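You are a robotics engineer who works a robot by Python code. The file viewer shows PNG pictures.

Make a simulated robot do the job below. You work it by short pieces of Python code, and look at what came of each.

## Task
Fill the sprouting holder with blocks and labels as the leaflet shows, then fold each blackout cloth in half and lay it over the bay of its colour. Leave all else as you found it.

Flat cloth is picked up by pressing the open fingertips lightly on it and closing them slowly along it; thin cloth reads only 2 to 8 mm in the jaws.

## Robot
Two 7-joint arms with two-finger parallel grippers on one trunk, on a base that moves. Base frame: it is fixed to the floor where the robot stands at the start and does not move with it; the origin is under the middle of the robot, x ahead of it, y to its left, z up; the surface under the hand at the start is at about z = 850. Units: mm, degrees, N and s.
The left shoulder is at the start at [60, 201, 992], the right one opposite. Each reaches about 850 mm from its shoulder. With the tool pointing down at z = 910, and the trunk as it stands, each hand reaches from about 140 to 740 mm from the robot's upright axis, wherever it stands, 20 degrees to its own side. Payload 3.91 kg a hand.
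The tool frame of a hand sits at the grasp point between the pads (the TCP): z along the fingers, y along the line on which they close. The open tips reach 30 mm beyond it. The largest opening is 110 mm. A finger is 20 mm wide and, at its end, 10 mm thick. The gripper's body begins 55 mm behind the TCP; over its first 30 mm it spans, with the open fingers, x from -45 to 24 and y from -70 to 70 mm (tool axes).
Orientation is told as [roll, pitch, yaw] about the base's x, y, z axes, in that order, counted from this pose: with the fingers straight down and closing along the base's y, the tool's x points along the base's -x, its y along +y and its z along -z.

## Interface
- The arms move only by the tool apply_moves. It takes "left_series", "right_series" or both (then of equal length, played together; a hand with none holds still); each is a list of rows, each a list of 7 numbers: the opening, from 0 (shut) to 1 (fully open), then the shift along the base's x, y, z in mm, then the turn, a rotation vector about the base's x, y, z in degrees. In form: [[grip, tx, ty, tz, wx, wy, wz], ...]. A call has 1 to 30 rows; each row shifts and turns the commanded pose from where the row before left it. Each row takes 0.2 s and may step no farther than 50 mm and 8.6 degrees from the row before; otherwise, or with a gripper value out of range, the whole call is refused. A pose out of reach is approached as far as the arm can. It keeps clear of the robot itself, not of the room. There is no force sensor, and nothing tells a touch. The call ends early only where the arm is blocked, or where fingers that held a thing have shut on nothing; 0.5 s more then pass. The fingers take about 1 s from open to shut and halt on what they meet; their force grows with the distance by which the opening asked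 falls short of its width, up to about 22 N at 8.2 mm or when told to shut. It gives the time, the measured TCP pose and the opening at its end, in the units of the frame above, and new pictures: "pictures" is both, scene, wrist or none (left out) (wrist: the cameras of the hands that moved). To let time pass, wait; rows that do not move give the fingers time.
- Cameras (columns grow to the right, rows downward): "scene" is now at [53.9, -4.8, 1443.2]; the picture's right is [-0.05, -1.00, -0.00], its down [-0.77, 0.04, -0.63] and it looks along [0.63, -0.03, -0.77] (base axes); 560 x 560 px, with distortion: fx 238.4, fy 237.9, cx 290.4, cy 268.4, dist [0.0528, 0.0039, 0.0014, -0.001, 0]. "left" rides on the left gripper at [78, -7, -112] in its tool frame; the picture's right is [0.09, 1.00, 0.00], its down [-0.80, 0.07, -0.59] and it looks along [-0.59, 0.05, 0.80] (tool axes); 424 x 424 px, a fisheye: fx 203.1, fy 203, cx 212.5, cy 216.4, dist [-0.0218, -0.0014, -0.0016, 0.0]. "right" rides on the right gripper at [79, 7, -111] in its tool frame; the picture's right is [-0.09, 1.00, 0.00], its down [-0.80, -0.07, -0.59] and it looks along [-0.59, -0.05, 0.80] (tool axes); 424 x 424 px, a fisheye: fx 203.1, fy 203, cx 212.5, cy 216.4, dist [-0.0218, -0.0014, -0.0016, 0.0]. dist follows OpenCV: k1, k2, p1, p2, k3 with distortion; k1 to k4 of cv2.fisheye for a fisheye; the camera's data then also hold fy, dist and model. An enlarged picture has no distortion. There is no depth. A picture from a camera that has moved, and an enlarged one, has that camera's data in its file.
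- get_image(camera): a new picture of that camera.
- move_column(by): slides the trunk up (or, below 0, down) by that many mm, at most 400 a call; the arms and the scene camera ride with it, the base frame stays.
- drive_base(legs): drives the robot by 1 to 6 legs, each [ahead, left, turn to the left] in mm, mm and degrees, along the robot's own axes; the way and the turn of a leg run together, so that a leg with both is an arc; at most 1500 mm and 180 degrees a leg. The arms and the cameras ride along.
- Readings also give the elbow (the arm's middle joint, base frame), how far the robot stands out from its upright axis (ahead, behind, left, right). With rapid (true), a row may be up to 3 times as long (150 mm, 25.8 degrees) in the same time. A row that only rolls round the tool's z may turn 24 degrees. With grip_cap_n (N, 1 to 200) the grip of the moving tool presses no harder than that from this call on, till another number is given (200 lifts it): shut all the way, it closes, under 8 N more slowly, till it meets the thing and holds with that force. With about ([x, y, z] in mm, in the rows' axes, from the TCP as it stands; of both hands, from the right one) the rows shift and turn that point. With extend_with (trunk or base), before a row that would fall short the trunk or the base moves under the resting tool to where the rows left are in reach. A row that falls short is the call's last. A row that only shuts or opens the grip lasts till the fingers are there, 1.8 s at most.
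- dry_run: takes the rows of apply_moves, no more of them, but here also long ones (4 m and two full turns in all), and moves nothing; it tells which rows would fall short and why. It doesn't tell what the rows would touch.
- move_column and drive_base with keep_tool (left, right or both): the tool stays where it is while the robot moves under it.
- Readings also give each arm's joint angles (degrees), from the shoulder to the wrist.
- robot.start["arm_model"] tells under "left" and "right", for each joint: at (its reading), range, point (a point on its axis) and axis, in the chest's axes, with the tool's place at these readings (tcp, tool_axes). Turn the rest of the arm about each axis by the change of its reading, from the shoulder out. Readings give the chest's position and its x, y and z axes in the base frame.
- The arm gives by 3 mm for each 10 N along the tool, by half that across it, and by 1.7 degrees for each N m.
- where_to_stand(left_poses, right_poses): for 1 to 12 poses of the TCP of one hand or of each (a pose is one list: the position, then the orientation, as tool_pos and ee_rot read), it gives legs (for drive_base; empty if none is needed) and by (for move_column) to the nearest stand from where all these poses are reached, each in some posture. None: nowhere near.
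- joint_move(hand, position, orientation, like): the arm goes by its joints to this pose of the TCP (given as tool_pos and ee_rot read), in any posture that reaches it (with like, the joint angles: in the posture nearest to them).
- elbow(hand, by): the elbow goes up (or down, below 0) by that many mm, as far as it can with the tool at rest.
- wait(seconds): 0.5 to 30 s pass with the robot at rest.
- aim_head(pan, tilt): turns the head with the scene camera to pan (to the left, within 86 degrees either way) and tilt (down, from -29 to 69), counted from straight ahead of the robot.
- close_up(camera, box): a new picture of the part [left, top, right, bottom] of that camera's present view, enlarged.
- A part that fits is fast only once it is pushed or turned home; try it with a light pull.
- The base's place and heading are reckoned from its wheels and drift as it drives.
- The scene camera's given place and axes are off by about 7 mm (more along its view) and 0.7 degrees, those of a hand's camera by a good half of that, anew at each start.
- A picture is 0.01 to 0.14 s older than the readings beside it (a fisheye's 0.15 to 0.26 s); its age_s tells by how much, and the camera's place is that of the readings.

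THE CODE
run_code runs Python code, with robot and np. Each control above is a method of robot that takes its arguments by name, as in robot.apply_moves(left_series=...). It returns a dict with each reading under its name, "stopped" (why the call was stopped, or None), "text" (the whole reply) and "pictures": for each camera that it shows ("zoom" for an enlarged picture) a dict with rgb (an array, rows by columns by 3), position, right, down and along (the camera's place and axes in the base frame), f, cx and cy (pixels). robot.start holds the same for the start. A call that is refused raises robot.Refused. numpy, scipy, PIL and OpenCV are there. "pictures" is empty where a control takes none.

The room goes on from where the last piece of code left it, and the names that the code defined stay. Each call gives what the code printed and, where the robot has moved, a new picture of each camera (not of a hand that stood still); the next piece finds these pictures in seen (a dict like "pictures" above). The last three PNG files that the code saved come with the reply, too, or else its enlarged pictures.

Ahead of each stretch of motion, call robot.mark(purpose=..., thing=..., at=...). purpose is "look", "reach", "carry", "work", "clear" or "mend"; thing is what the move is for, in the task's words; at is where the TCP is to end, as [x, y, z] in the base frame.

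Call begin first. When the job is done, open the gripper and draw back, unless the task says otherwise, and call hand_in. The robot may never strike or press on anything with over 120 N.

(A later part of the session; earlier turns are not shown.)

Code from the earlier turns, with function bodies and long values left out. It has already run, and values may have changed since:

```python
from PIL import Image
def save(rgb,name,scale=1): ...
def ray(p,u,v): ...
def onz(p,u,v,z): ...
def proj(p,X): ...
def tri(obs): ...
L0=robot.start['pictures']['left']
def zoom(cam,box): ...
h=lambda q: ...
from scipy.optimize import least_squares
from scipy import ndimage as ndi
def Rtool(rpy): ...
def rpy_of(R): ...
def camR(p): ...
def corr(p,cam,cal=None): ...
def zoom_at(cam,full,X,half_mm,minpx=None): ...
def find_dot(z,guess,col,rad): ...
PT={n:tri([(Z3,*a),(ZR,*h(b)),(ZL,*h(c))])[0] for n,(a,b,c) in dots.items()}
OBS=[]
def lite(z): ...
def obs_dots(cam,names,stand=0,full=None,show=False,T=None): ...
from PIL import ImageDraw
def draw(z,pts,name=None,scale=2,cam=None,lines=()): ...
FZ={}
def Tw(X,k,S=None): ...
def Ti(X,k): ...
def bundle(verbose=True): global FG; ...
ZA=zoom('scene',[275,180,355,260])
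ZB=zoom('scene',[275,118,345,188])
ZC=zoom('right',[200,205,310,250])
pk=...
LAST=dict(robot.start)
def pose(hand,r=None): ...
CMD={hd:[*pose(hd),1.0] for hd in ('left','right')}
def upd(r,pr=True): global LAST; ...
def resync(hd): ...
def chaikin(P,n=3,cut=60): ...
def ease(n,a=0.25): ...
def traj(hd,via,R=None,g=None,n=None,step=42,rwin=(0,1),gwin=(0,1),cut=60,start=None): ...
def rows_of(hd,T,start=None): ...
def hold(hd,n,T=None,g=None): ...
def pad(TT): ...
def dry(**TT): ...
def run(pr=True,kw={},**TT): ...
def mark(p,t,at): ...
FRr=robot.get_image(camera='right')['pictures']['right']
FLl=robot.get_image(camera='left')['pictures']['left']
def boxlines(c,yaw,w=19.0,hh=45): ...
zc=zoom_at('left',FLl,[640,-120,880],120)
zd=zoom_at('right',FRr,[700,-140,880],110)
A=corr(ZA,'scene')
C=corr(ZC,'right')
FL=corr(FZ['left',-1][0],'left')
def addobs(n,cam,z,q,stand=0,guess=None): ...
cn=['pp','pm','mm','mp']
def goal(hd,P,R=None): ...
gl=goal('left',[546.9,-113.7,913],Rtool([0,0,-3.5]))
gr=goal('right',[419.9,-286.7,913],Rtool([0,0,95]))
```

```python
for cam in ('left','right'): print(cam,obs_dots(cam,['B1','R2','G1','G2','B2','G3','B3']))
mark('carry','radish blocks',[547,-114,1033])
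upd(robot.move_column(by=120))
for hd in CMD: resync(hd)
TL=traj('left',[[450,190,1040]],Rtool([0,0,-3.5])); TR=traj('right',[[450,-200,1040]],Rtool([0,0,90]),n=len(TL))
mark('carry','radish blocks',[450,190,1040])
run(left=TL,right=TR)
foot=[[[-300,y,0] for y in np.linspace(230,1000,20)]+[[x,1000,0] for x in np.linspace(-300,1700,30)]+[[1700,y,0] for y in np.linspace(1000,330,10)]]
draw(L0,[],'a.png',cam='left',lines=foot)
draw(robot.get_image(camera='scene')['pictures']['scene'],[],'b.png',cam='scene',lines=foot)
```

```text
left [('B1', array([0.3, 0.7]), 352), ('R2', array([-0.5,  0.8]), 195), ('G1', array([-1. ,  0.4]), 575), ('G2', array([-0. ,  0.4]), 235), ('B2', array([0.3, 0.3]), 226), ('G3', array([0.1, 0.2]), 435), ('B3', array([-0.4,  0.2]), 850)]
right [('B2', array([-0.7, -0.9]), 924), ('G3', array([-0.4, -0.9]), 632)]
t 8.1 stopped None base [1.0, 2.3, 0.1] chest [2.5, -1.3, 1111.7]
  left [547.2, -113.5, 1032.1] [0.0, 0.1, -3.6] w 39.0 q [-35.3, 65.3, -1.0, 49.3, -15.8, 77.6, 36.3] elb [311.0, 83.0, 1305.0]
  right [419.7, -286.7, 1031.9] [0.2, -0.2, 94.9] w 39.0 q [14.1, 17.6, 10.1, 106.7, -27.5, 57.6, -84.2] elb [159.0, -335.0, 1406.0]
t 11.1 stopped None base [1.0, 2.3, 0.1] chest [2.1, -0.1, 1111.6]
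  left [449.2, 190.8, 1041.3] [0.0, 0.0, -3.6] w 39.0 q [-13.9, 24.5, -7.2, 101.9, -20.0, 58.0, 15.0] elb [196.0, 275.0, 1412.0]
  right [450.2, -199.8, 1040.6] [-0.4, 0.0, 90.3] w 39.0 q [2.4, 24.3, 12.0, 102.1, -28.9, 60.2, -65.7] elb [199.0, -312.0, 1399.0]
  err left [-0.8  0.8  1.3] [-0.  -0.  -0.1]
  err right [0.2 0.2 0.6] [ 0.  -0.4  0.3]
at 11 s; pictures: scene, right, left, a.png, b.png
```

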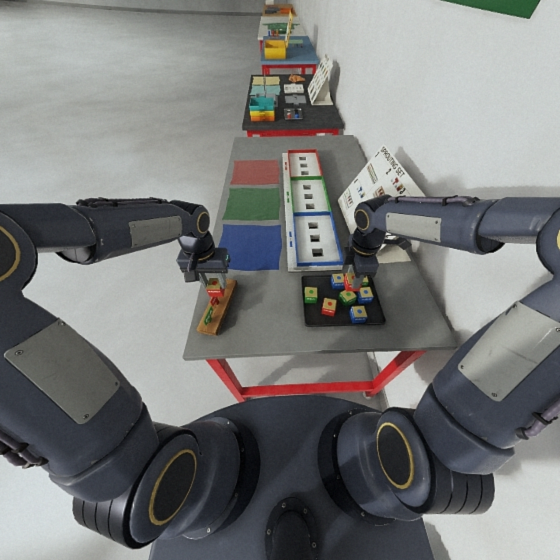

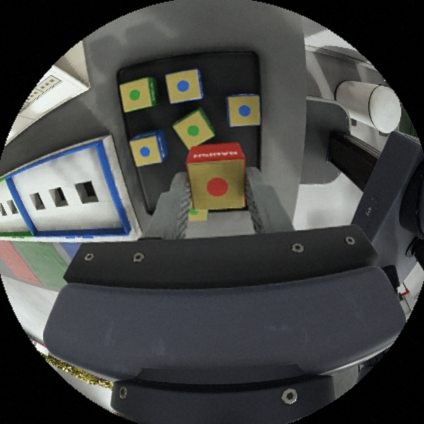

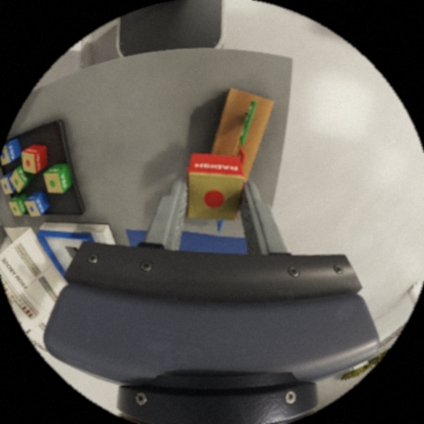

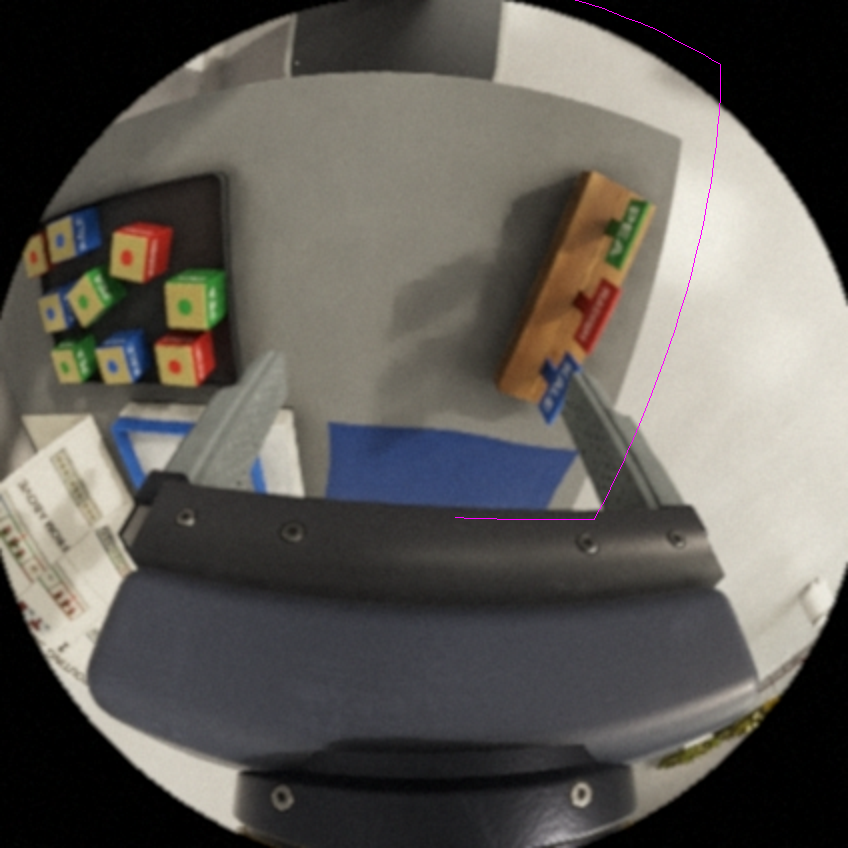

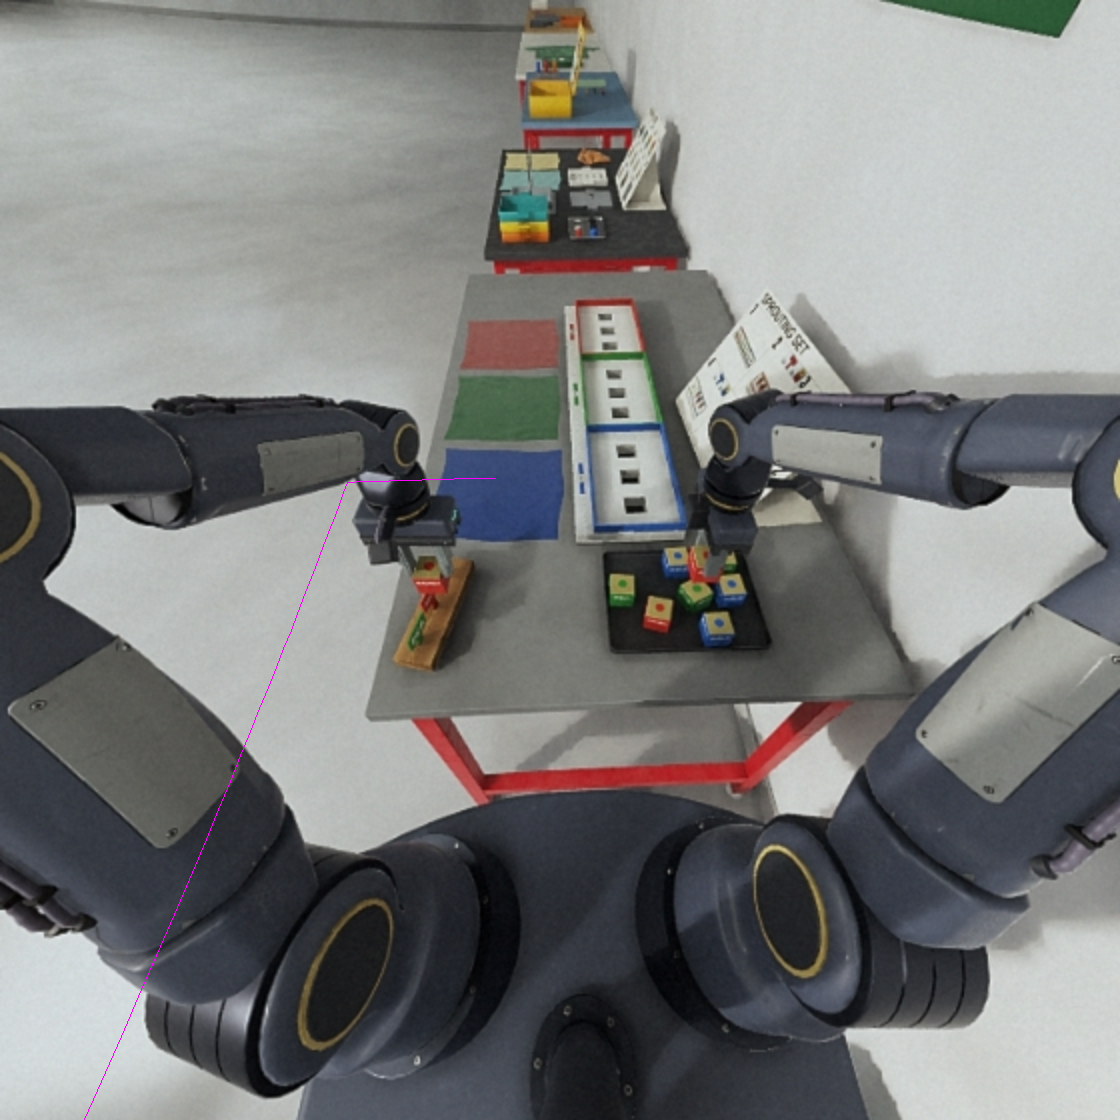

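```python
S1=robot.get_image(camera='scene')['pictures']['scene'];R1p=robot.get_image(camera='right')['pictures']['right'];L1p=robot.get_image(camera='left')['pictures']['left']
print(obs_dots('scene',['B1','R2','G1','G2','B2','B3'],full=S1))
print(obs_dots('right',['B1','G2','B2','B3','G3'],full=R1p))
print(obs_dots('left',['R2','G1'],full=L1p))
bundle()
ZCl=zoom('scene',[205,145,345,285]); save(ZCl['rgb'],'a.png',2)
ZSt=zoom('left',[195,80,285,170]); save(ZSt['rgb'],'b.png',2)
save(R1p['rgb'],'c.png',2.5)
```

```text
[('B1', array([-0.2,  0.2]), 1430), ('R2', array([-0.2,  0.1]), 1442), ('G1', array([-0.2,  0.1]), 1438), ('G2', array([-0.2,  0.1]), 1424), ('B2', array([-0.3,  0.2]), 1439), ('B3', array([-0.3,  0.2]), 1431)]
[('B1', array([-0.2, -2. ]), 803), ('G2', array([-0.4, -2.2]), 939), ('B2', array([-0.3, -1.9]), 666), ('B3', array([-0.1, -2.1]), 929), ('G3', array([-0.1, -1.9]), 587)]
[('R2', array([0.8, 0.3]), 208), ('G1', array([0.6, 0.2]), 459)]
scene [-2.12, 1.27, -2.78, -0.19, -0.3, -0.29] rms 0.3
left [-0.99, -1.51, 7.12, -0.02, -0.02, 0.39] rms 0.4
right [-3.13, 4.8, 10.89, -0.26, -0.13, -0.07] rms 0.49
finger [ 0.8 29.6  9.7] [np.float64(0.1), np.float64(0.2), np.float64(0.3), np.float64(0.2), np.float64(0.3), np.float64(0.2), np.float64(0.1), np.float64(0.1), np.float64(0.2), np.float64(0.2), np.float64(0.2), np.float64(0.1), np.float64(0.2), np.float64(0.1), np.float64(0.3), np.float64(0.1)]
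worst [('B3', 'right', 0, np.float64(1.3)), ('B1', 'right', 0, np.float64(1.1)), ('p0mm', 'scene', 0, np.float64(1.0)), ('p0pp', 'scene', 0, np.float64(1.0)), ('G3', 'right', 0, np.float64(0.9))]
at 11 s; pictures: a.png, b.png, c.png
```

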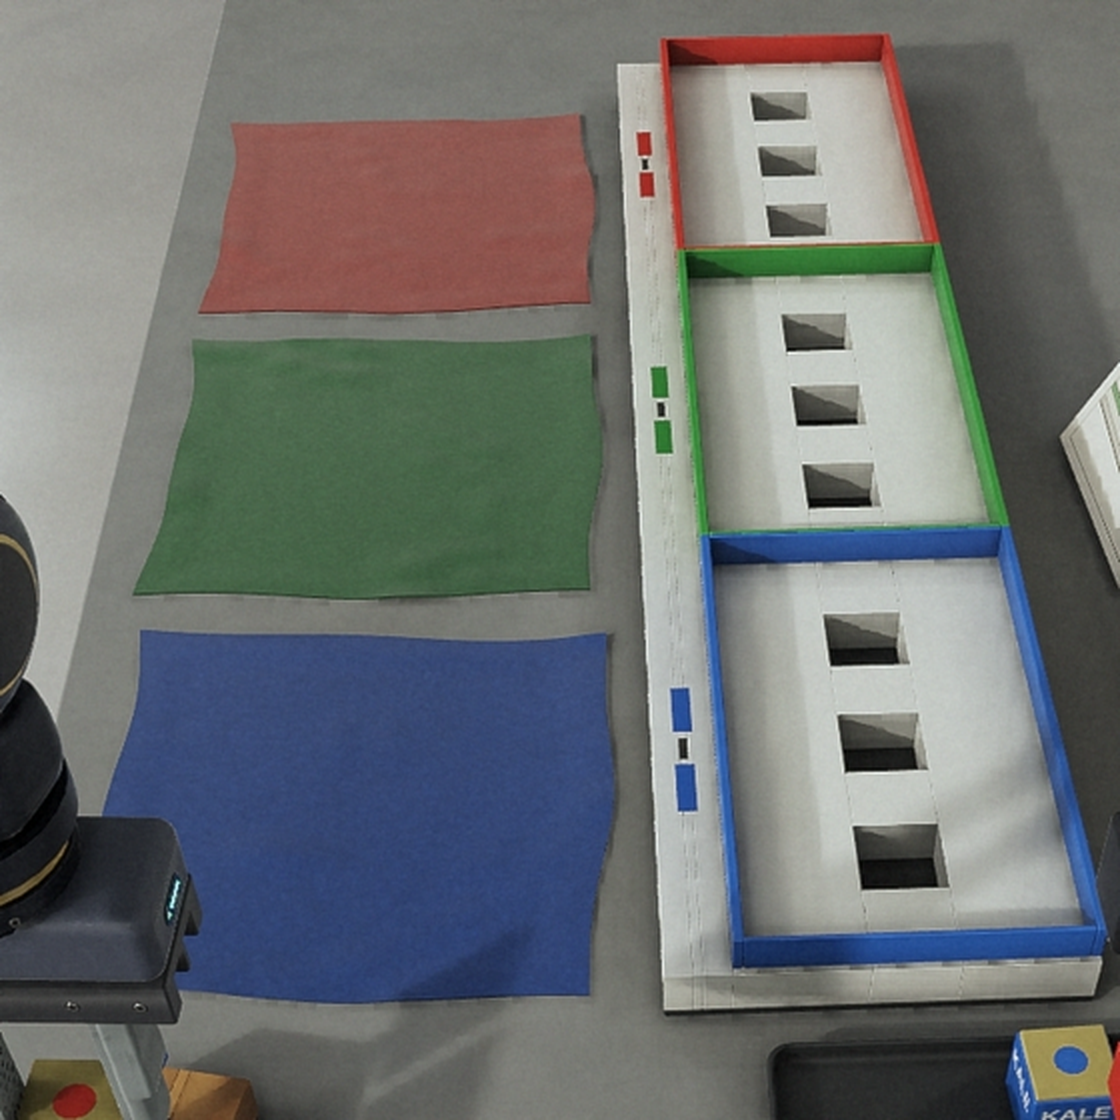

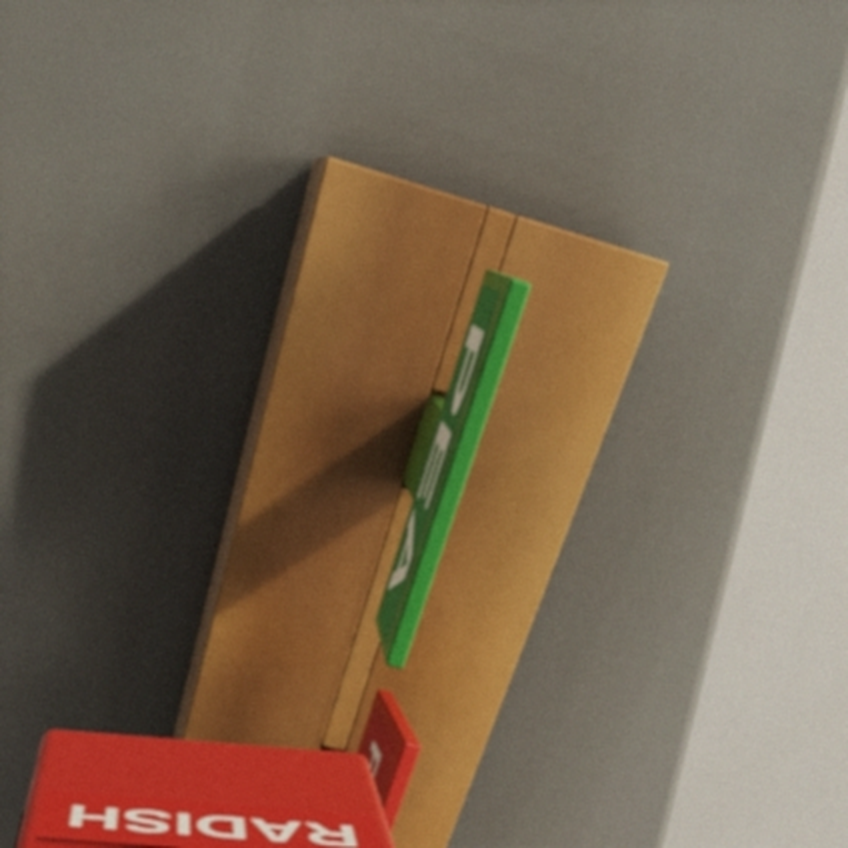

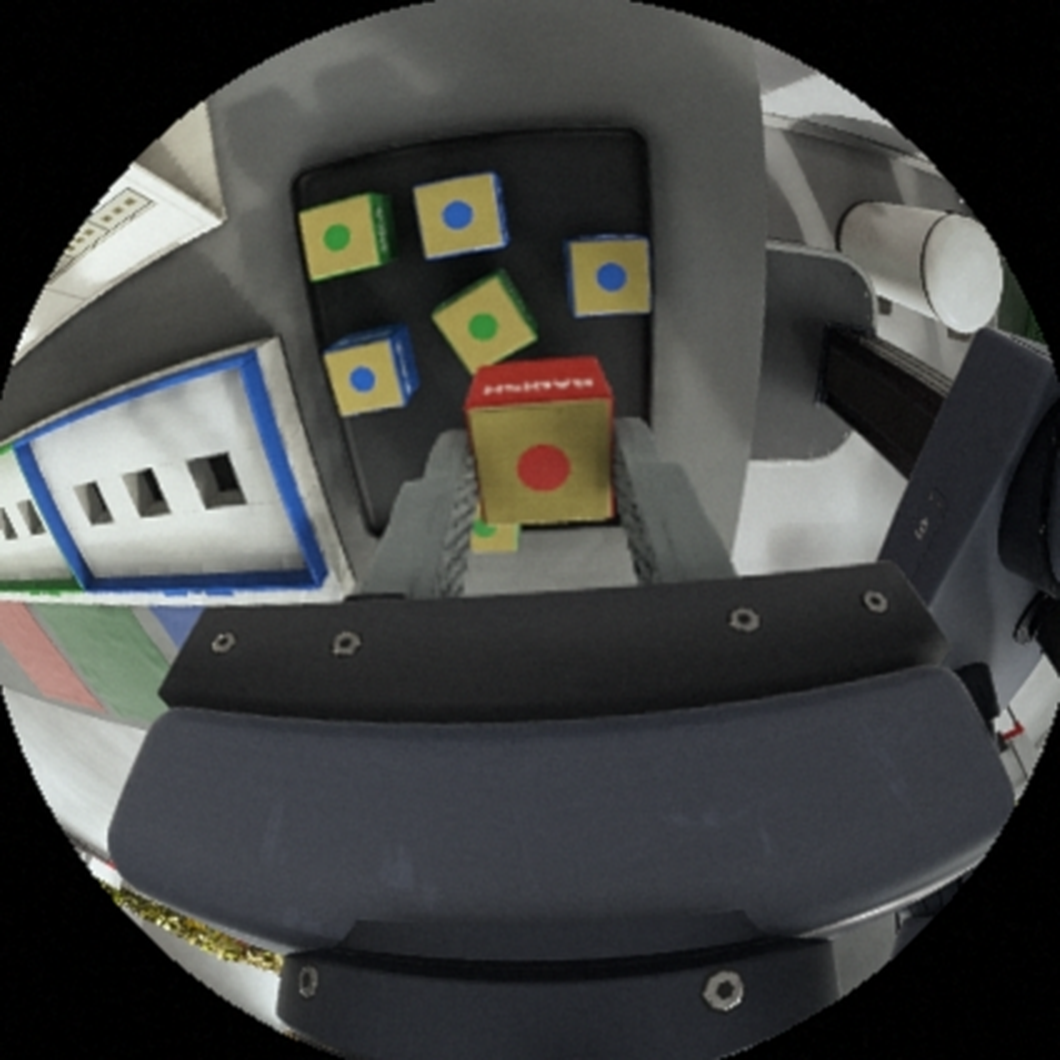

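```python
def ony(p,u,v,y):
    d=ray(p,u,v); o=np.array(p['position']); return o+d*(y-o[1])/d[1]
cR=corr(R1p,'right');cS=corr(S1,'scene')
for y in (0,):
    print('bottom edge',[ony(cR,u/2.5,v/2.5,y) for u,v in [(945,400),(920,455),(900,505),(877,560)]])
    print('top edge',[ony(cR,u/2.5,v/2.5,y) for u,v in [(1000,450),(975,500),(955,545),(935,590)]])
print('scene apex',[onz(cS,290,395.5,z) for z in (860,900,940,980)])
print('base',[onz(cR,u/2.5,v/2.5,z) for z in (200,300) for u,v in [(770,248),(875,300),(750,461)]])
c=corr(ZCl,'scene')
CL0={n:[onz(c,*h(q),852) for q in L] for n,L in dict(red=[(232,124),(581,114),(590,303),(199,313)],green=[(194,340),(591,335),(590,589),(133,594)],blue=[(141,631),(609,634),(589,994)]).items()}
print(CL0)
print('edge',onz(c,*h((224,0)),850),onz(c,*h((70,670)),850))
for i,(n,q) in enumerate([('p0',(900,856)),('p2',(866,639)),('p3',(841,484)),('p5',(816,332)),('p6',(798,220)),('p8',(780,106))]): print(n,onz(c,*h(q),879.5))
print('slots',[onz(c,*h(q),879.5) for q in [(683,748),(661,409),(645,164)]])
mark('carry','radish blocks',[510,890,1040])
upd(robot.drive_base(legs=[[60,680,0]]))
```

```text
bottom edge [array([-329.5,    0. ,  407.7]), array([-60.3,   0. , 641.4]), array([ 66.4,   0. , 759.6]), array([155.9,   0. , 845.8])]
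top edge [array([-293.2,    0. ,  613.6]), array([-77.3,   0. , 755.6]), array([ 34.7,   0. , 836. ]), array([111.6,   0. , 894.2])]
scene apex [array([194.3,  -7.4, 860. ]), array([186.2,  -7.1, 900. ]), array([178.1,  -6.8, 940. ]), array([170.1,  -6.5, 980. ])]
base [array([   7.6, -221.1,  200. ]), array([-259.7, -142.9,  200. ]), array([ 12.8, 250. , 200. ]), array([  54.1, -226.1,  300. ]), array([-185. , -156.2,  300. ]), array([ 58.7, 195.2, 300. ])]
{'red': [array([1483.9,  272.2,  852. ]), array([1486.8,    9. ,  852. ]), array([1226. ,    6.3,  852. ]), array([1226.3,  268. ,  852. ])], 'green': [array([1194.1,  267.7,  852. ]), array([1187.6,    6.2,  852. ]), array([927.4,  11. , 852. ]), array([935.2, 273.1, 852. ])], 'blue': [array([902.6, 264.3, 852. ]), array([887.6,   0.9, 852. ]), array([628. ,  16.2, 852. ])]}
edge [1697.2  300.7  850. ] [873.8 300.  850. ]
p0 [ 685.  -137.1  879.5]
p2 [ 844.8 -137.6  879.5]
p3 [ 981.8 -137.5  879.5]
p5 [1140.4 -137.2  879.5]
p6 [1276.6 -137.2  879.5]
p8 [1436.5 -137.5  879.5]
slots [array([765.2, -35.1, 879.5]), array([1061.5,  -35.4,  879.5]), array([1357. ,  -35.7,  879.5])]
t 15.0 stopped None base [52.0, 700.2, 1.1] chest [54.7, 697.1, 1111.6]
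  left [497.8, 896.8, 1041.5] [0.0, 0.0, -2.4] w 39.0 q [-13.9, 24.5, -7.2, 101.9, -20.0, 58.0, 15.0] elb [243.0, 977.0, 1412.0]
  right [506.6, 506.6, 1040.5] [-0.4, 0.0, 91.5] w 39.0 q [2.3, 24.2, 12.0, 102.1, -28.9, 60.2, -65.7] elb [257.0, 389.0, 1399.0]
at 15 s; pictures: scene, right, left
```

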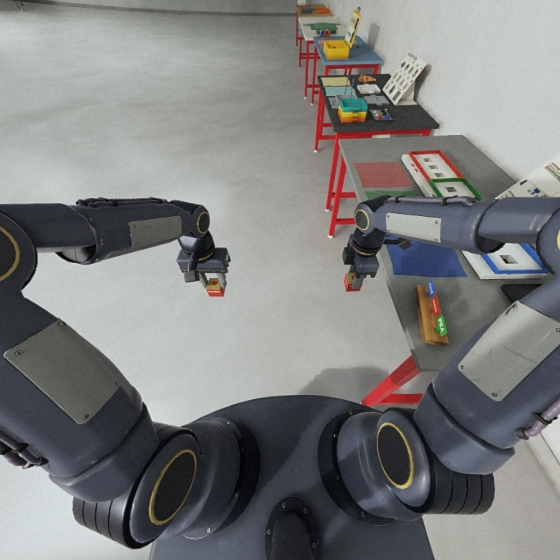

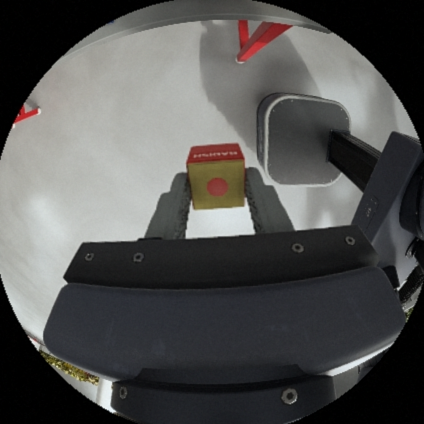

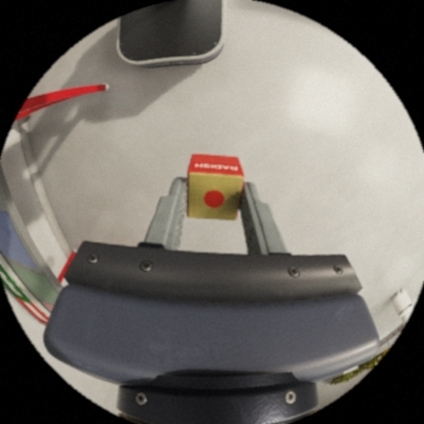

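```python
def base(): return np.array(LAST['robot x, y, heading'],float)
def to_body(dx,dy,th=None):
    th=np.radians(base()[2] if th is None else th); return np.cos(th)*dx+np.sin(th)*dy,-np.sin(th)*dx+np.cos(th)*dy
b=base(); r=180
a,l=to_body(1358-r-3-b[0],530+r-b[1])
mark('carry','radish blocks',[1358,80,1040])
upd(robot.drive_base(legs=[[a,l,0],[r*np.radians(90+b[2]),0,-90-b[2]]]))
for hd in CMD: resync(hd)
```

```text
t 24.6 stopped None base [1412.3, 503.8, -90.0] chest [1411.5, 497.5, 1111.6]
  left [1600.7, 50.1, 1041.2] [0.0, 0.1, -93.8] w 39.0 q [-13.9, 24.4, -7.2, 101.9, -20.1, 58.0, 15.0] elb [1686.0, 304.0, 1412.0]
  right [1210.4, 50.6, 1040.4] [-0.4, 0.0, 0.1] w 39.0 q [2.3, 24.2, 12.1, 102.2, -28.9, 60.2, -65.7] elb [1099.0, 303.0, 1400.0]
at 25 s; pictures: scene, right, left
```

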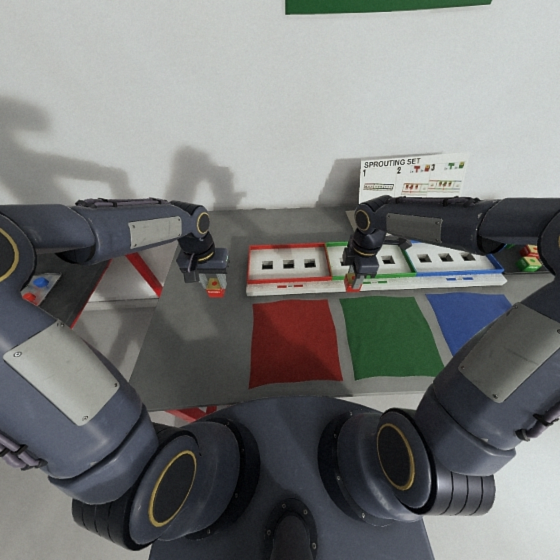

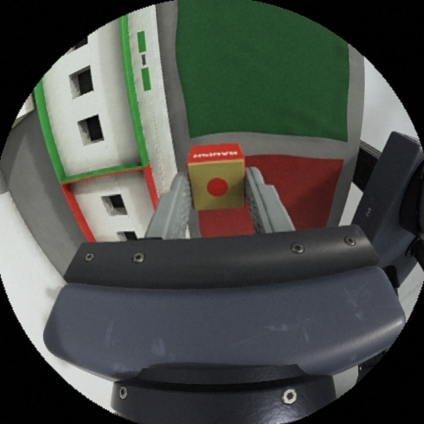

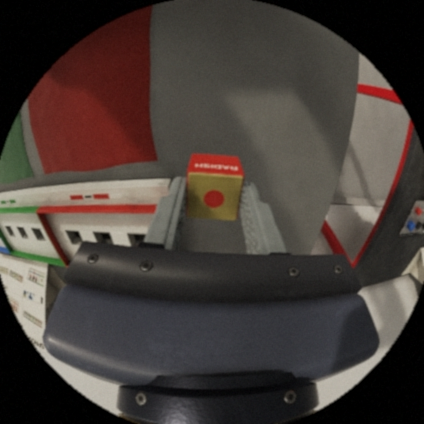

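```python
ZH=zoom('scene',[235,215,425,315]); save(ZH['rgb'],'a.png',2)
ZLeaf=zoom('scene',[355,140,470,225]); save(ZLeaf['rgb'],'b.png',2)
ZD=879.5
POCK=[np.array([684.6+296*(i//3)+80*(i%3),-137.0,ZD]) for i in range(9)]
SLOT=[np.array([764.6+296*j,-35.2,ZD]) for j in range(3)]
c=corr(ZH,'scene'); print([ (proj(c,p)*2).round() for p in POCK[3:]])
```

```text
[array([951., 522.]), array([828., 526.]), array([704., 531.]), array([493., 539.]), array([367., 544.]), array([241., 549.])]
at 25 s; pictures: a.png, b.png
```

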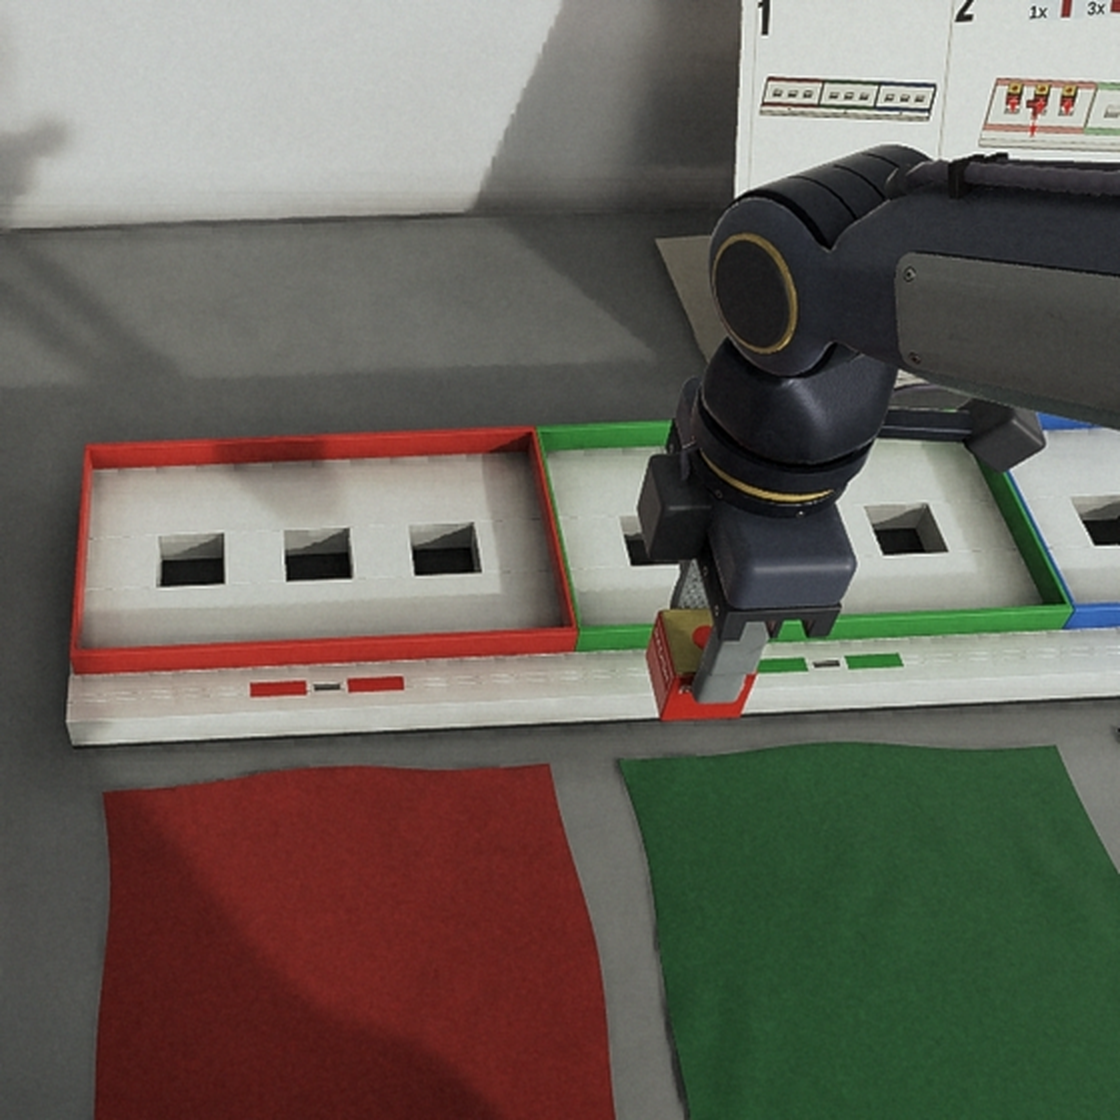

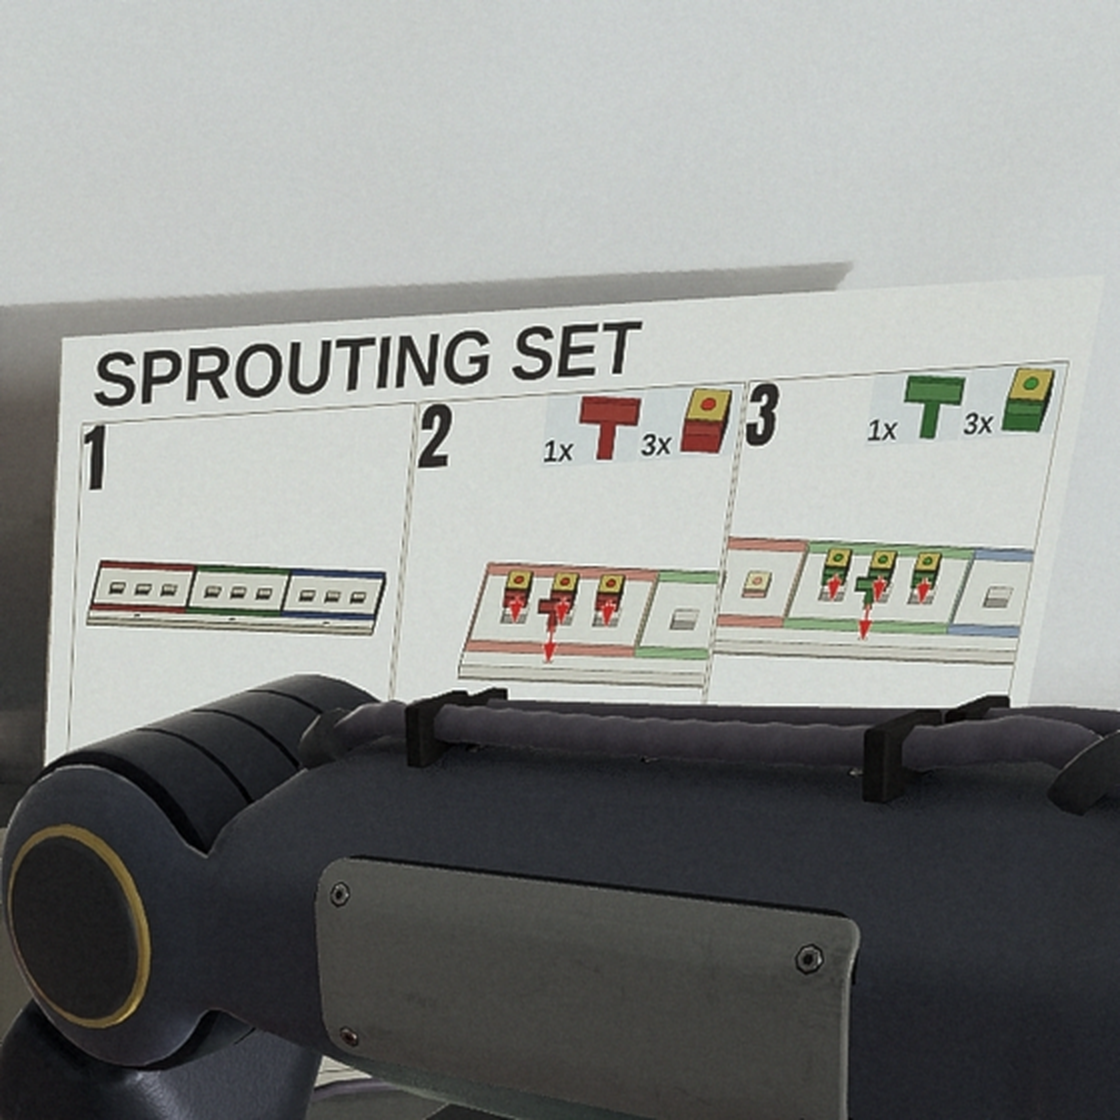

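```python
def projn(p,X):
    X=np.asarray(X,float)-p['position']; c=np.stack([X@p['right'],X@p['down'],X@p['along']],-1)
    return np.stack([p['cx']+p['f']*c[...,0]/c[...,2],p['cy']+p.get('fy',p['f'])*c[...,1]/c[...,2]],-1)
def Tn(X,s):
    X=np.asarray(X,float); c,sn=np.cos(np.radians(s[2])),np.sin(np.radians(s[2])); x,y=X[...,0]-800,X[...,1]
    return np.stack([c*x-sn*y+800+s[0],sn*x+c*y+s[1],X[...,2]+s[3]],-1)
def rect_samples(c,a,b,n=8,m=0.8):
    """points on a rectangle's edges, with outward normals and tangents"""
    P=[];N=[];Tg=[]
    for nx,ny in [(1,0),(-1,0),(0,1),(0,-1)]:
        for t in np.linspace(-m,m,n):
            P.append(c+[nx*a+abs(ny)*t*a,ny*b+abs(nx)*t*b,0]); N.append([nx,ny,0]); Tg.append([abs(ny),abs(nx),0])
    return np.array(P),np.array(N,float),np.array(Tg,float)
def find_edges(pc,img,P,N,Tg,rng,thr,valid=None):
    """img rises along N across the edge. Gives image points, image normals, px per mm, keep mask"""
    u=projn(pc,P); un=projn(pc,P+N)-u; ut=projn(pc,P+Tg)-u; ut/=np.linalg.norm(ut,axis=1)[:,None]
    n=np.stack([-ut[:,1],ut[:,0]],1); k=(n*un).sum(1); n*=np.sign(k)[:,None]; k=np.abs(k)
    out=u.copy(); ok=np.zeros(len(P),bool); H,W=img.shape
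    for i in range(len(P)):
        r=max(rng*k[i],3); s=np.arange(-r-3,r+3.01,0.25)
        q=u[i]+s[:,None,None]*n[i]+np.array([-2,-1,0,1,2])[None,:,None]*ut[i]
        if q.min()<1 or q[...,0].max()>W-2 or q[...,1].max()>H-2: continue
        pr=ndi.map_coordinates(img,[q[...,1],q[...,0]],order=1).mean(1)
        g=ndi.gaussian_filter1d(pr,4,order=1)*4; g[:12]=0; g[-12:]=0; j=g.argmax()
        if g[j]<thr or j<=12 or j>=len(g)-13: continue
        out[i]=u[i]+s[j]*n[i]; ok[i]=True
        if valid is not None: ok[i]=valid(out[i],n[i],k[i])
    return out,n,k,ok
def fit_holder(pics,s0,pockets,slots=(),rngs=(5,2.5,1.2),free=(0,1,2),show=None,half=21.0):
    s=np.array(s0,float); M=[rect_samples(POCK[i],half,half) for i in pockets]+[rect_samples(SLOT[j],SLW[0],SLW[1],n=6,m=0.7) for j in slots]
    P,N,Tg=[np.concatenate([m[i] for m in M]) for i in range(3)]
    for rng in rngs:
        E=[]
        for cam,z in pics:
            pc=corr(z,cam); rgb=z['rgb'].astype(float); img=rgb.min(2); wh=np.percentile(img,93)
            def valid(q,n,k):
                a=np.clip(np.round(q+n*5).astype(int),0,img.shape[0]-1); c=rgb[a[1],a[0]]
                b=np.clip(np.round(q-n*4).astype(int),0,img.shape[0]-1); d=rgb[b[1],b[0]]
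                return c.min()>0.55*wh and c.max()-c.min()<0.22*c.max() and d.max()-d.min()<0.3*d.max()+12
            Q=Tn(P,s); o,n,k,ok=find_edges(pc,img,Q,Tn(P+N,s)-Q,Tn(P+Tg,s)-Q,rng,2.5,valid); E.append((pc,o[ok],n[ok],k[ok],P[ok],N[ok]))
        def res(x):
            t=s.copy(); t[list(free)]=x
            return np.concatenate([((projn(pc,Tn(p,t))-o)*n).sum(1)/k for pc,o,n,k,p,_ in E]+[(t-s0)*[0.003,0.003,0.3,0.02]])
        sol=least_squares(res,s[list(free)],loss='cauchy',f_scale=max(rng/4,0.25)); s[list(free)]=sol.x
    r=res(sol.x)[:-4]; NN=np.concatenate([e[5] for e in E])
    print('holder fit',np.round(s,2).tolist(),'n',len(r),'mad',round(float(np.median(np.abs(r))),2) if len(r) else None,'by side',[(int((NN@d>.5).sum()),round(float(np.median(r[NN@d>.5])),2) if (NN@d>.5).any() else None) for d in np.array([[1,0,0],[-1,0,0],[0,1,0],[0,-1,0]])])
    if show:
        ims=[]
        for (cam,z),e in zip(pics,E):
            im=draw(z,[],cam=cam,lines=[[Tn(POCK[i]+[a*half,b*half,0],s) for a,b in [(1,1),(1,-1),(-1,-1),(-1,1),(1,1)]] for i in pockets]); d=ImageDraw.Draw(im)
            for q in (e[1]+.5)*2-.5: d.ellipse([q[0]-2,q[1]-2,q[0]+2,q[1]+2],fill=(0,255,0))
            ims.append(np.array(im.resize((848,848))))
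        Image.fromarray(np.hstack(ims)).save(show)
    return s
SLW=(7.8,2.3)
def rough_stand(cam,z,L):
    pc=corr(z,cam); W=np.array([w for w,q in L]); Q=np.array([onz(pc,*q,w[2]) for w,q in L])
    sol=least_squares(lambda x:(Tn(W,[*x,0])-Q)[:,:2].ravel(),np.zeros(3)); print('rough',sol.x,np.abs(sol.fun).max()); return np.r_[sol.x,0]
s=rough_stand('scene',ZH,[(POCK[8],h((192,559))),(POCK[7],h((318,554))),(POCK[6],h((446,548))),(POCK[3],h((906,528)))])
Za=zoom('scene',[245,235,335,300]); Zb=zoom('scene',[375,230,480,290])
ST=fit_holder([('scene',Za),('scene',Zb)],s,range(9),show='a.png')
print([Tn(POCK[i],ST) for i in (6,7,8)])

def fit_block(hand,x0=None,show=None,top=18.1):
    """pose of the held block's top in the tool frame"""
    P,R=pose(hand); full=robot.get_image(camera=hand)['pictures'][hand]
    z=zoom_at(hand,full,P+R@[0,0,28],42); pc=corr(z,hand)
    pt=dict(pc); pt['position']=R.T@(pc['position']-P)
    for k_ in ('right','down','along'): pt[k_]=R.T@pc[k_]
    return z,pt
BL={hd:fit_block(hd) for hd in ('left','right')}
def box_tool(c,w=20,hh=40,R=np.eye(3)):
    q=[np.array(c)+R@[a*w,b*w,0] for a,b in [(1,1),(1,-1),(-1,-1),(-1,1),(1,1)]]
    return [q,[p+R@[0,0,hh] for p in q[:2]]]+[[p,p+R@[0,0,hh]] for p in q[:2]]
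ims=[]
for hd in ('left','right'):
    z,pt=BL[hd]; ims.append(np.array(draw(pt,[[0,0,18.1]],lines=box_tool([0,0,18.1]))))
Image.fromarray(np.hstack(ims)).save('b.png')
```

```text
rough [30.1  2.2  0.4] 0.6615234854116352
holder fit [30.51, 2.93, 0.35, 0.0] n 212 mad 0.16 by side [(53, -0.18), (54, -0.21), (56, -0.0), (49, -0.0)]
[array([1307.9, -131.1,  879.5]), array([1387.9, -130.6,  879.5]), array([1467.9, -130.1,  879.5])]
at 25 s; pictures: a.png, b.png
```

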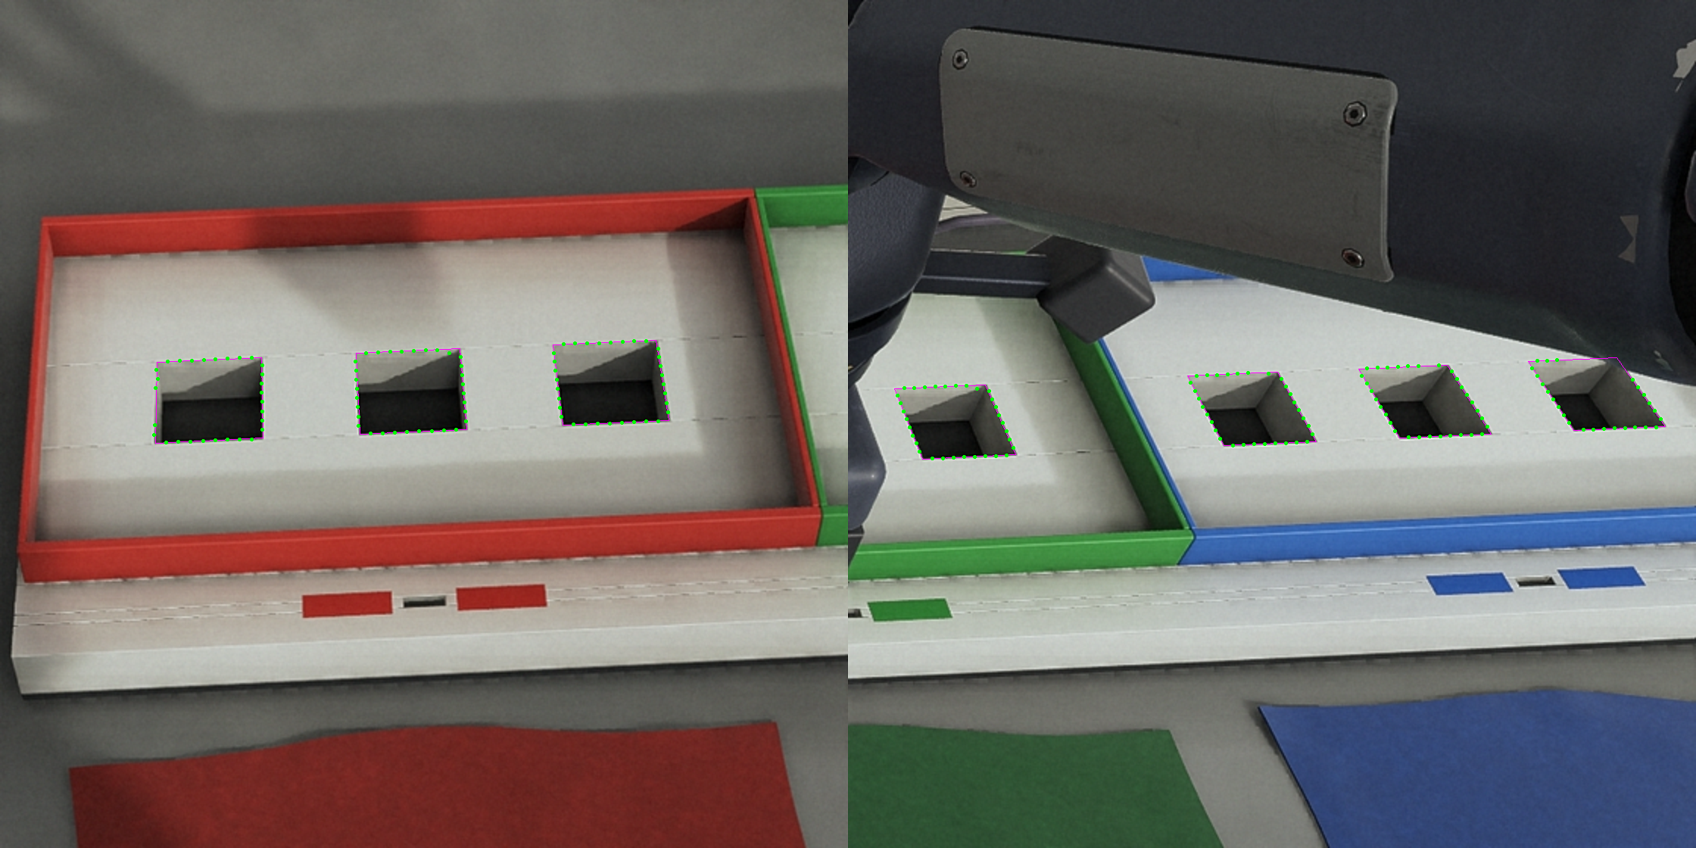

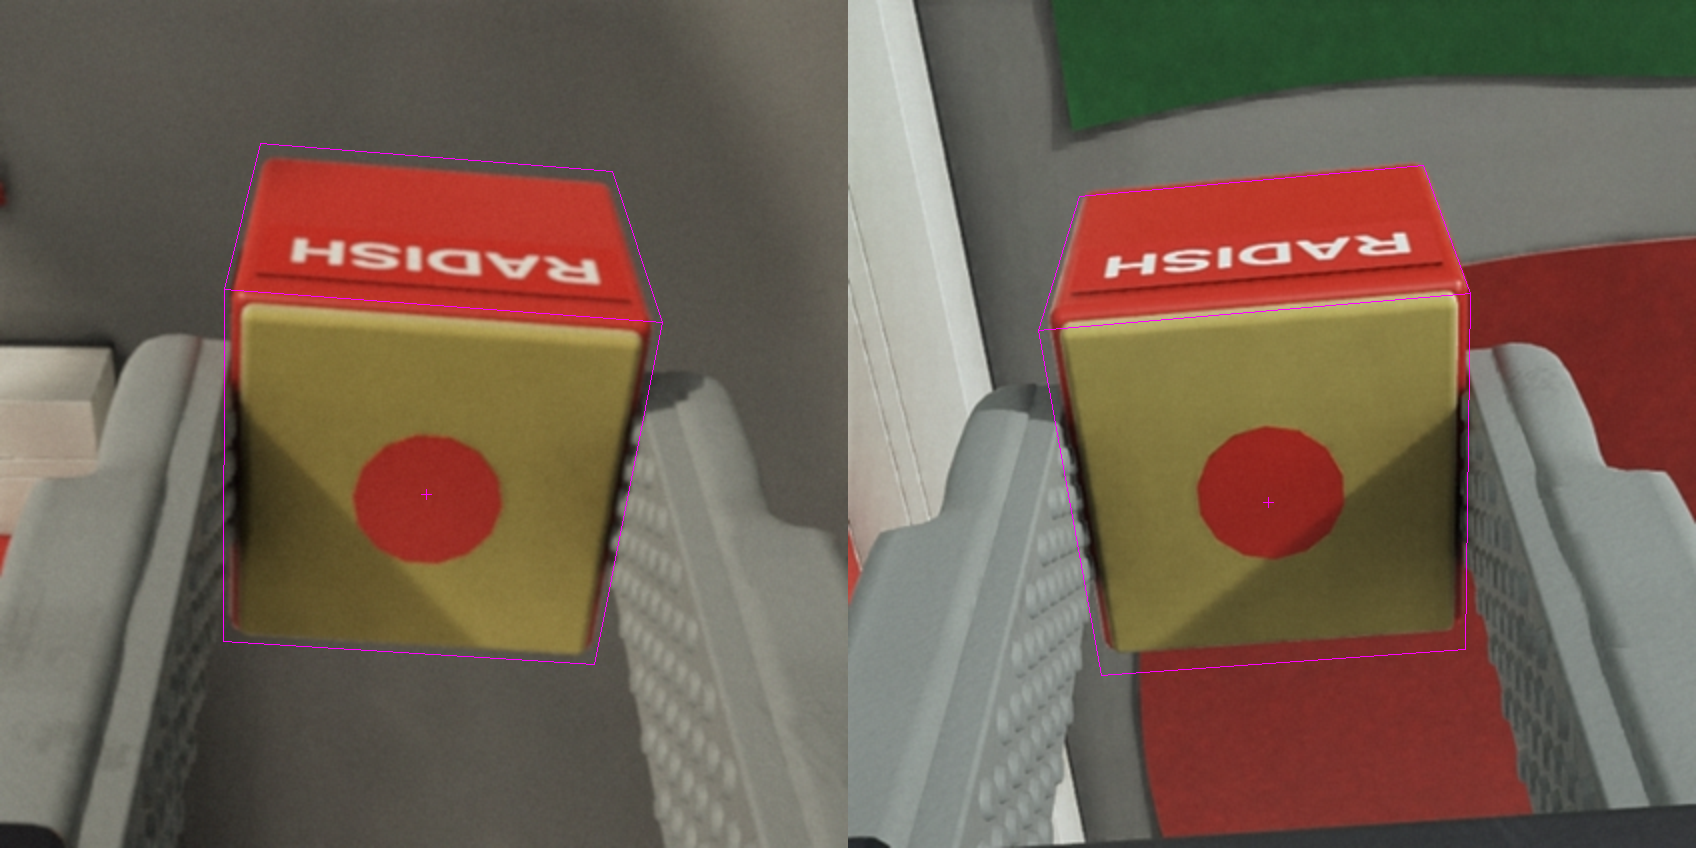

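```python
HELD={}
def held_block(hand,col,Rrel=None,topz=None):
    """block top centre in the tool frame, from its dot; Rrel = block axes in tool axes"""
    z,pt=fit_block(hand); H=HELD[hand]; c=H['c']; n=H['R'][:,2]
    g=proj(pt,c); a=np.linalg.norm(proj(pt,c+H['R']@[7,0,0])-g); b=np.linalg.norm(proj(pt,c+H['R']@[0,7,0])-g)
    d=find_dot(z,g,col,np.sqrt(a*b))
    if d is None: print('no dot',hand); return z,pt
    r=ray(pt,*d); X=pt['position']+r*((c-pt['position'])@n)/(r@n); print(hand,'block in tool',np.round(X,2).tolist(),'was',np.round(c,2).tolist()); H['c']=X; return z,pt
HELD['left']=dict(c=np.array([0,0,913.2-895.1]),R=np.eye(3)); HELD['right']=dict(c=np.array([0,0,912.7-894.8]),R=np.eye(3))
for hd in HELD: held_block(hd,'R')
def block_goal(hand,i,yaw,ztop):
    """tool pose that puts the held block's top centre over pocket i at height ztop"""
    H=HELD[hand]; Rb=Rtool([0,0,yaw+ST[2]]); R=Rb@H['R'].T; X=Tn(POCK[i],ST); X[2]=ztop
    return X-R@H['c'],R
gl=goal('left',*block_goal('left',8,-90,955)); gr=goal('right',*block_goal('right',6,0,955))
TL=traj('left',[gl[0]+[0,10,45],gl[0]],gl[1]); TR=traj('right',[gr[0]+[0,10,45],gr[0]],gr[1],n=len(TL))
r=dry(left=TL,right=TR)
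if 'every row' in r['text']:
    mark('carry','radish blocks',gl[0]); run(left=TL,right=TR)
```

```text
left block in tool [-0.54, 0.12, 18.1] was [0.0, 0.0, 18.1]
right block in tool [1.27, 0.27, 17.9] was [0.0, 0.0, 17.9]
dry 8 rows: every row is in reach
t 27.2 stopped None base [1412.3, 504.0, -90.0] chest [1411.6, 497.1, 1111.6]
  left [1467.5, -129.2, 973.3] [-0.2, 0.0, -89.7] w 39.0 q [-17.6, 64.4, -5.0, 50.5, -15.6, 71.0, 21.5] elb [1576.0, 150.0, 1281.0]
  right [1310.3, -131.1, 972.9] [0.0, 0.0, 0.2] w 39.0 q [-7.2, 62.1, 10.9, 53.2, -30.9, 72.4, -66.3] elb [1190.0, 145.0, 1273.0]
  err left [-0.3  0.4  0.2] [-0.   0.2 -0.1]
  err right [ 1.1  0.3 -0. ] [ 0.  -0.  -0.2]
at 27 s; pictures: scene, right, left, 147_zoom.png, 149_zoom.png
```

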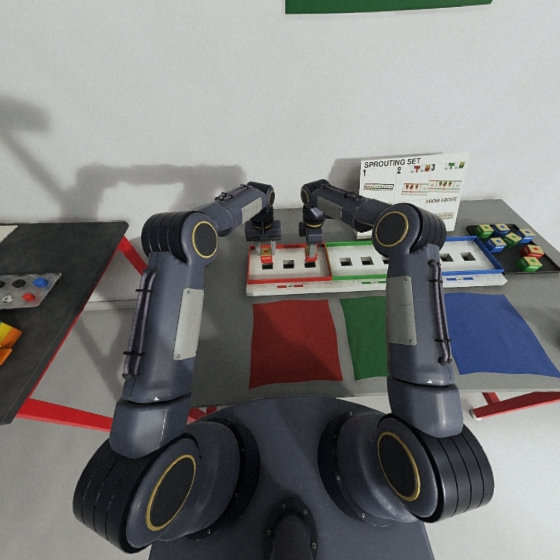

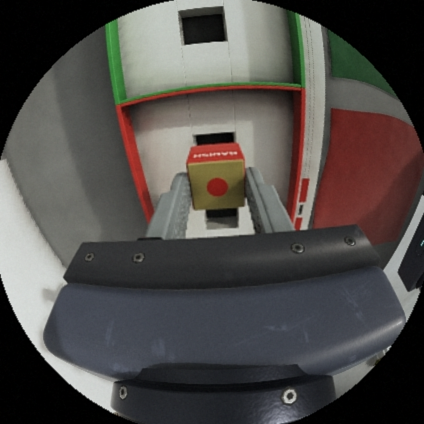

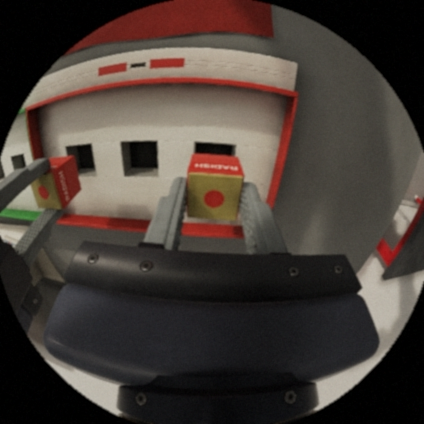

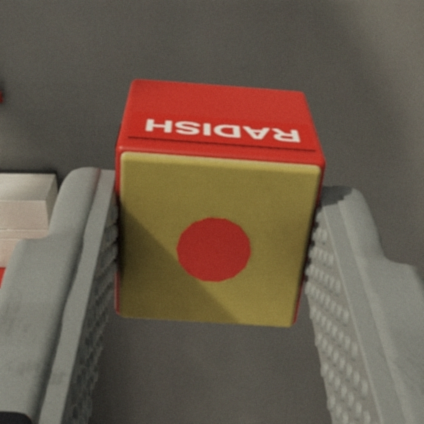

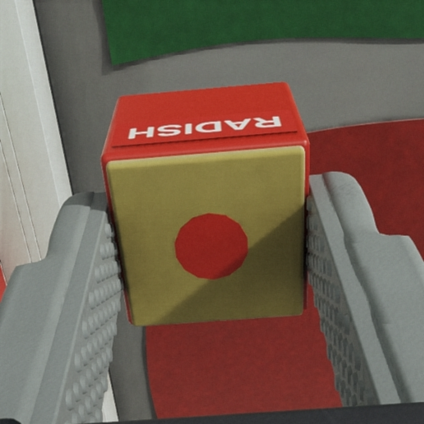

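```python
def img(cam): return robot.get_image(camera=cam)['pictures'][cam]
fl,fr=img('left'),img('right')
pl=[('left',zoom_at('left',fl,Tn(POCK[8],ST),45)),('left',zoom_at('left',fl,Tn(POCK[7],ST),45)),('left',zoom_at('left',fl,Tn(SLOT[2],ST),45))]
pr_=[('right',zoom_at('right',fr,Tn(POCK[6],ST),45)),('right',zoom_at('right',fr,Tn(POCK[5],ST),45)),('right',zoom_at('right',fr,Tn(POCK[7],ST),45))]
SL=fit_holder(pl[:2],ST,[7,8],free=(0,1),show='a.png',rngs=(3,1.5,1))
SL2=fit_holder(pl,ST,[7,8],slots=[2],free=(0,1,2,3),rngs=(3,1.5,1))
SR=fit_holder(pr_[:1],ST,[6],free=(0,1),rngs=(3,1.5,1))
SR2=fit_holder(pr_,ST,[5,6,7],free=(0,1,2,3),show='b.png',rngs=(3,1.5,1))
for s_,i in ((ST,8),(SL,8),(SL2,8),(ST,6),(SR,6),(SR2,6)): print(i,Tn(POCK[i],s_))
save(pl[2][1]['rgb'],'c.png',2)
```

```text
holder fit [30.32, 2.11, 0.35, 0.0] n 44 mad 0.18 by side [(10, -0.33), (10, -0.13), (16, -0.1), (8, -0.26)]
holder fit [30.07, 0.47, 0.54, 0.64] n 93 mad 0.12 by side [(21, 0.14), (22, 0.01), (30, -0.01), (20, 0.12)]
holder fit [31.81, 3.16, 0.35, 0.0] n 12 mad 0.03 by side [(0, None), (8, 0.01), (2, 0.01), (2, -0.08)]
holder fit [31.33, 0.87, 0.62, 0.2] n 83 mad 0.19 by side [(16, -0.02), (22, -0.04), (23, 0.5), (22, 0.67)]
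8 [1467.9 -130.1  879.5]
8 [1467.8 -131.   879.5]
8 [1467.9 -130.6  880.1]
6 [1307.9 -131.1  879.5]
6 [1309.2 -130.9  879.5]
6 [1309.4 -131.   879.7]
at 27 s; pictures: a.png, c.png
```

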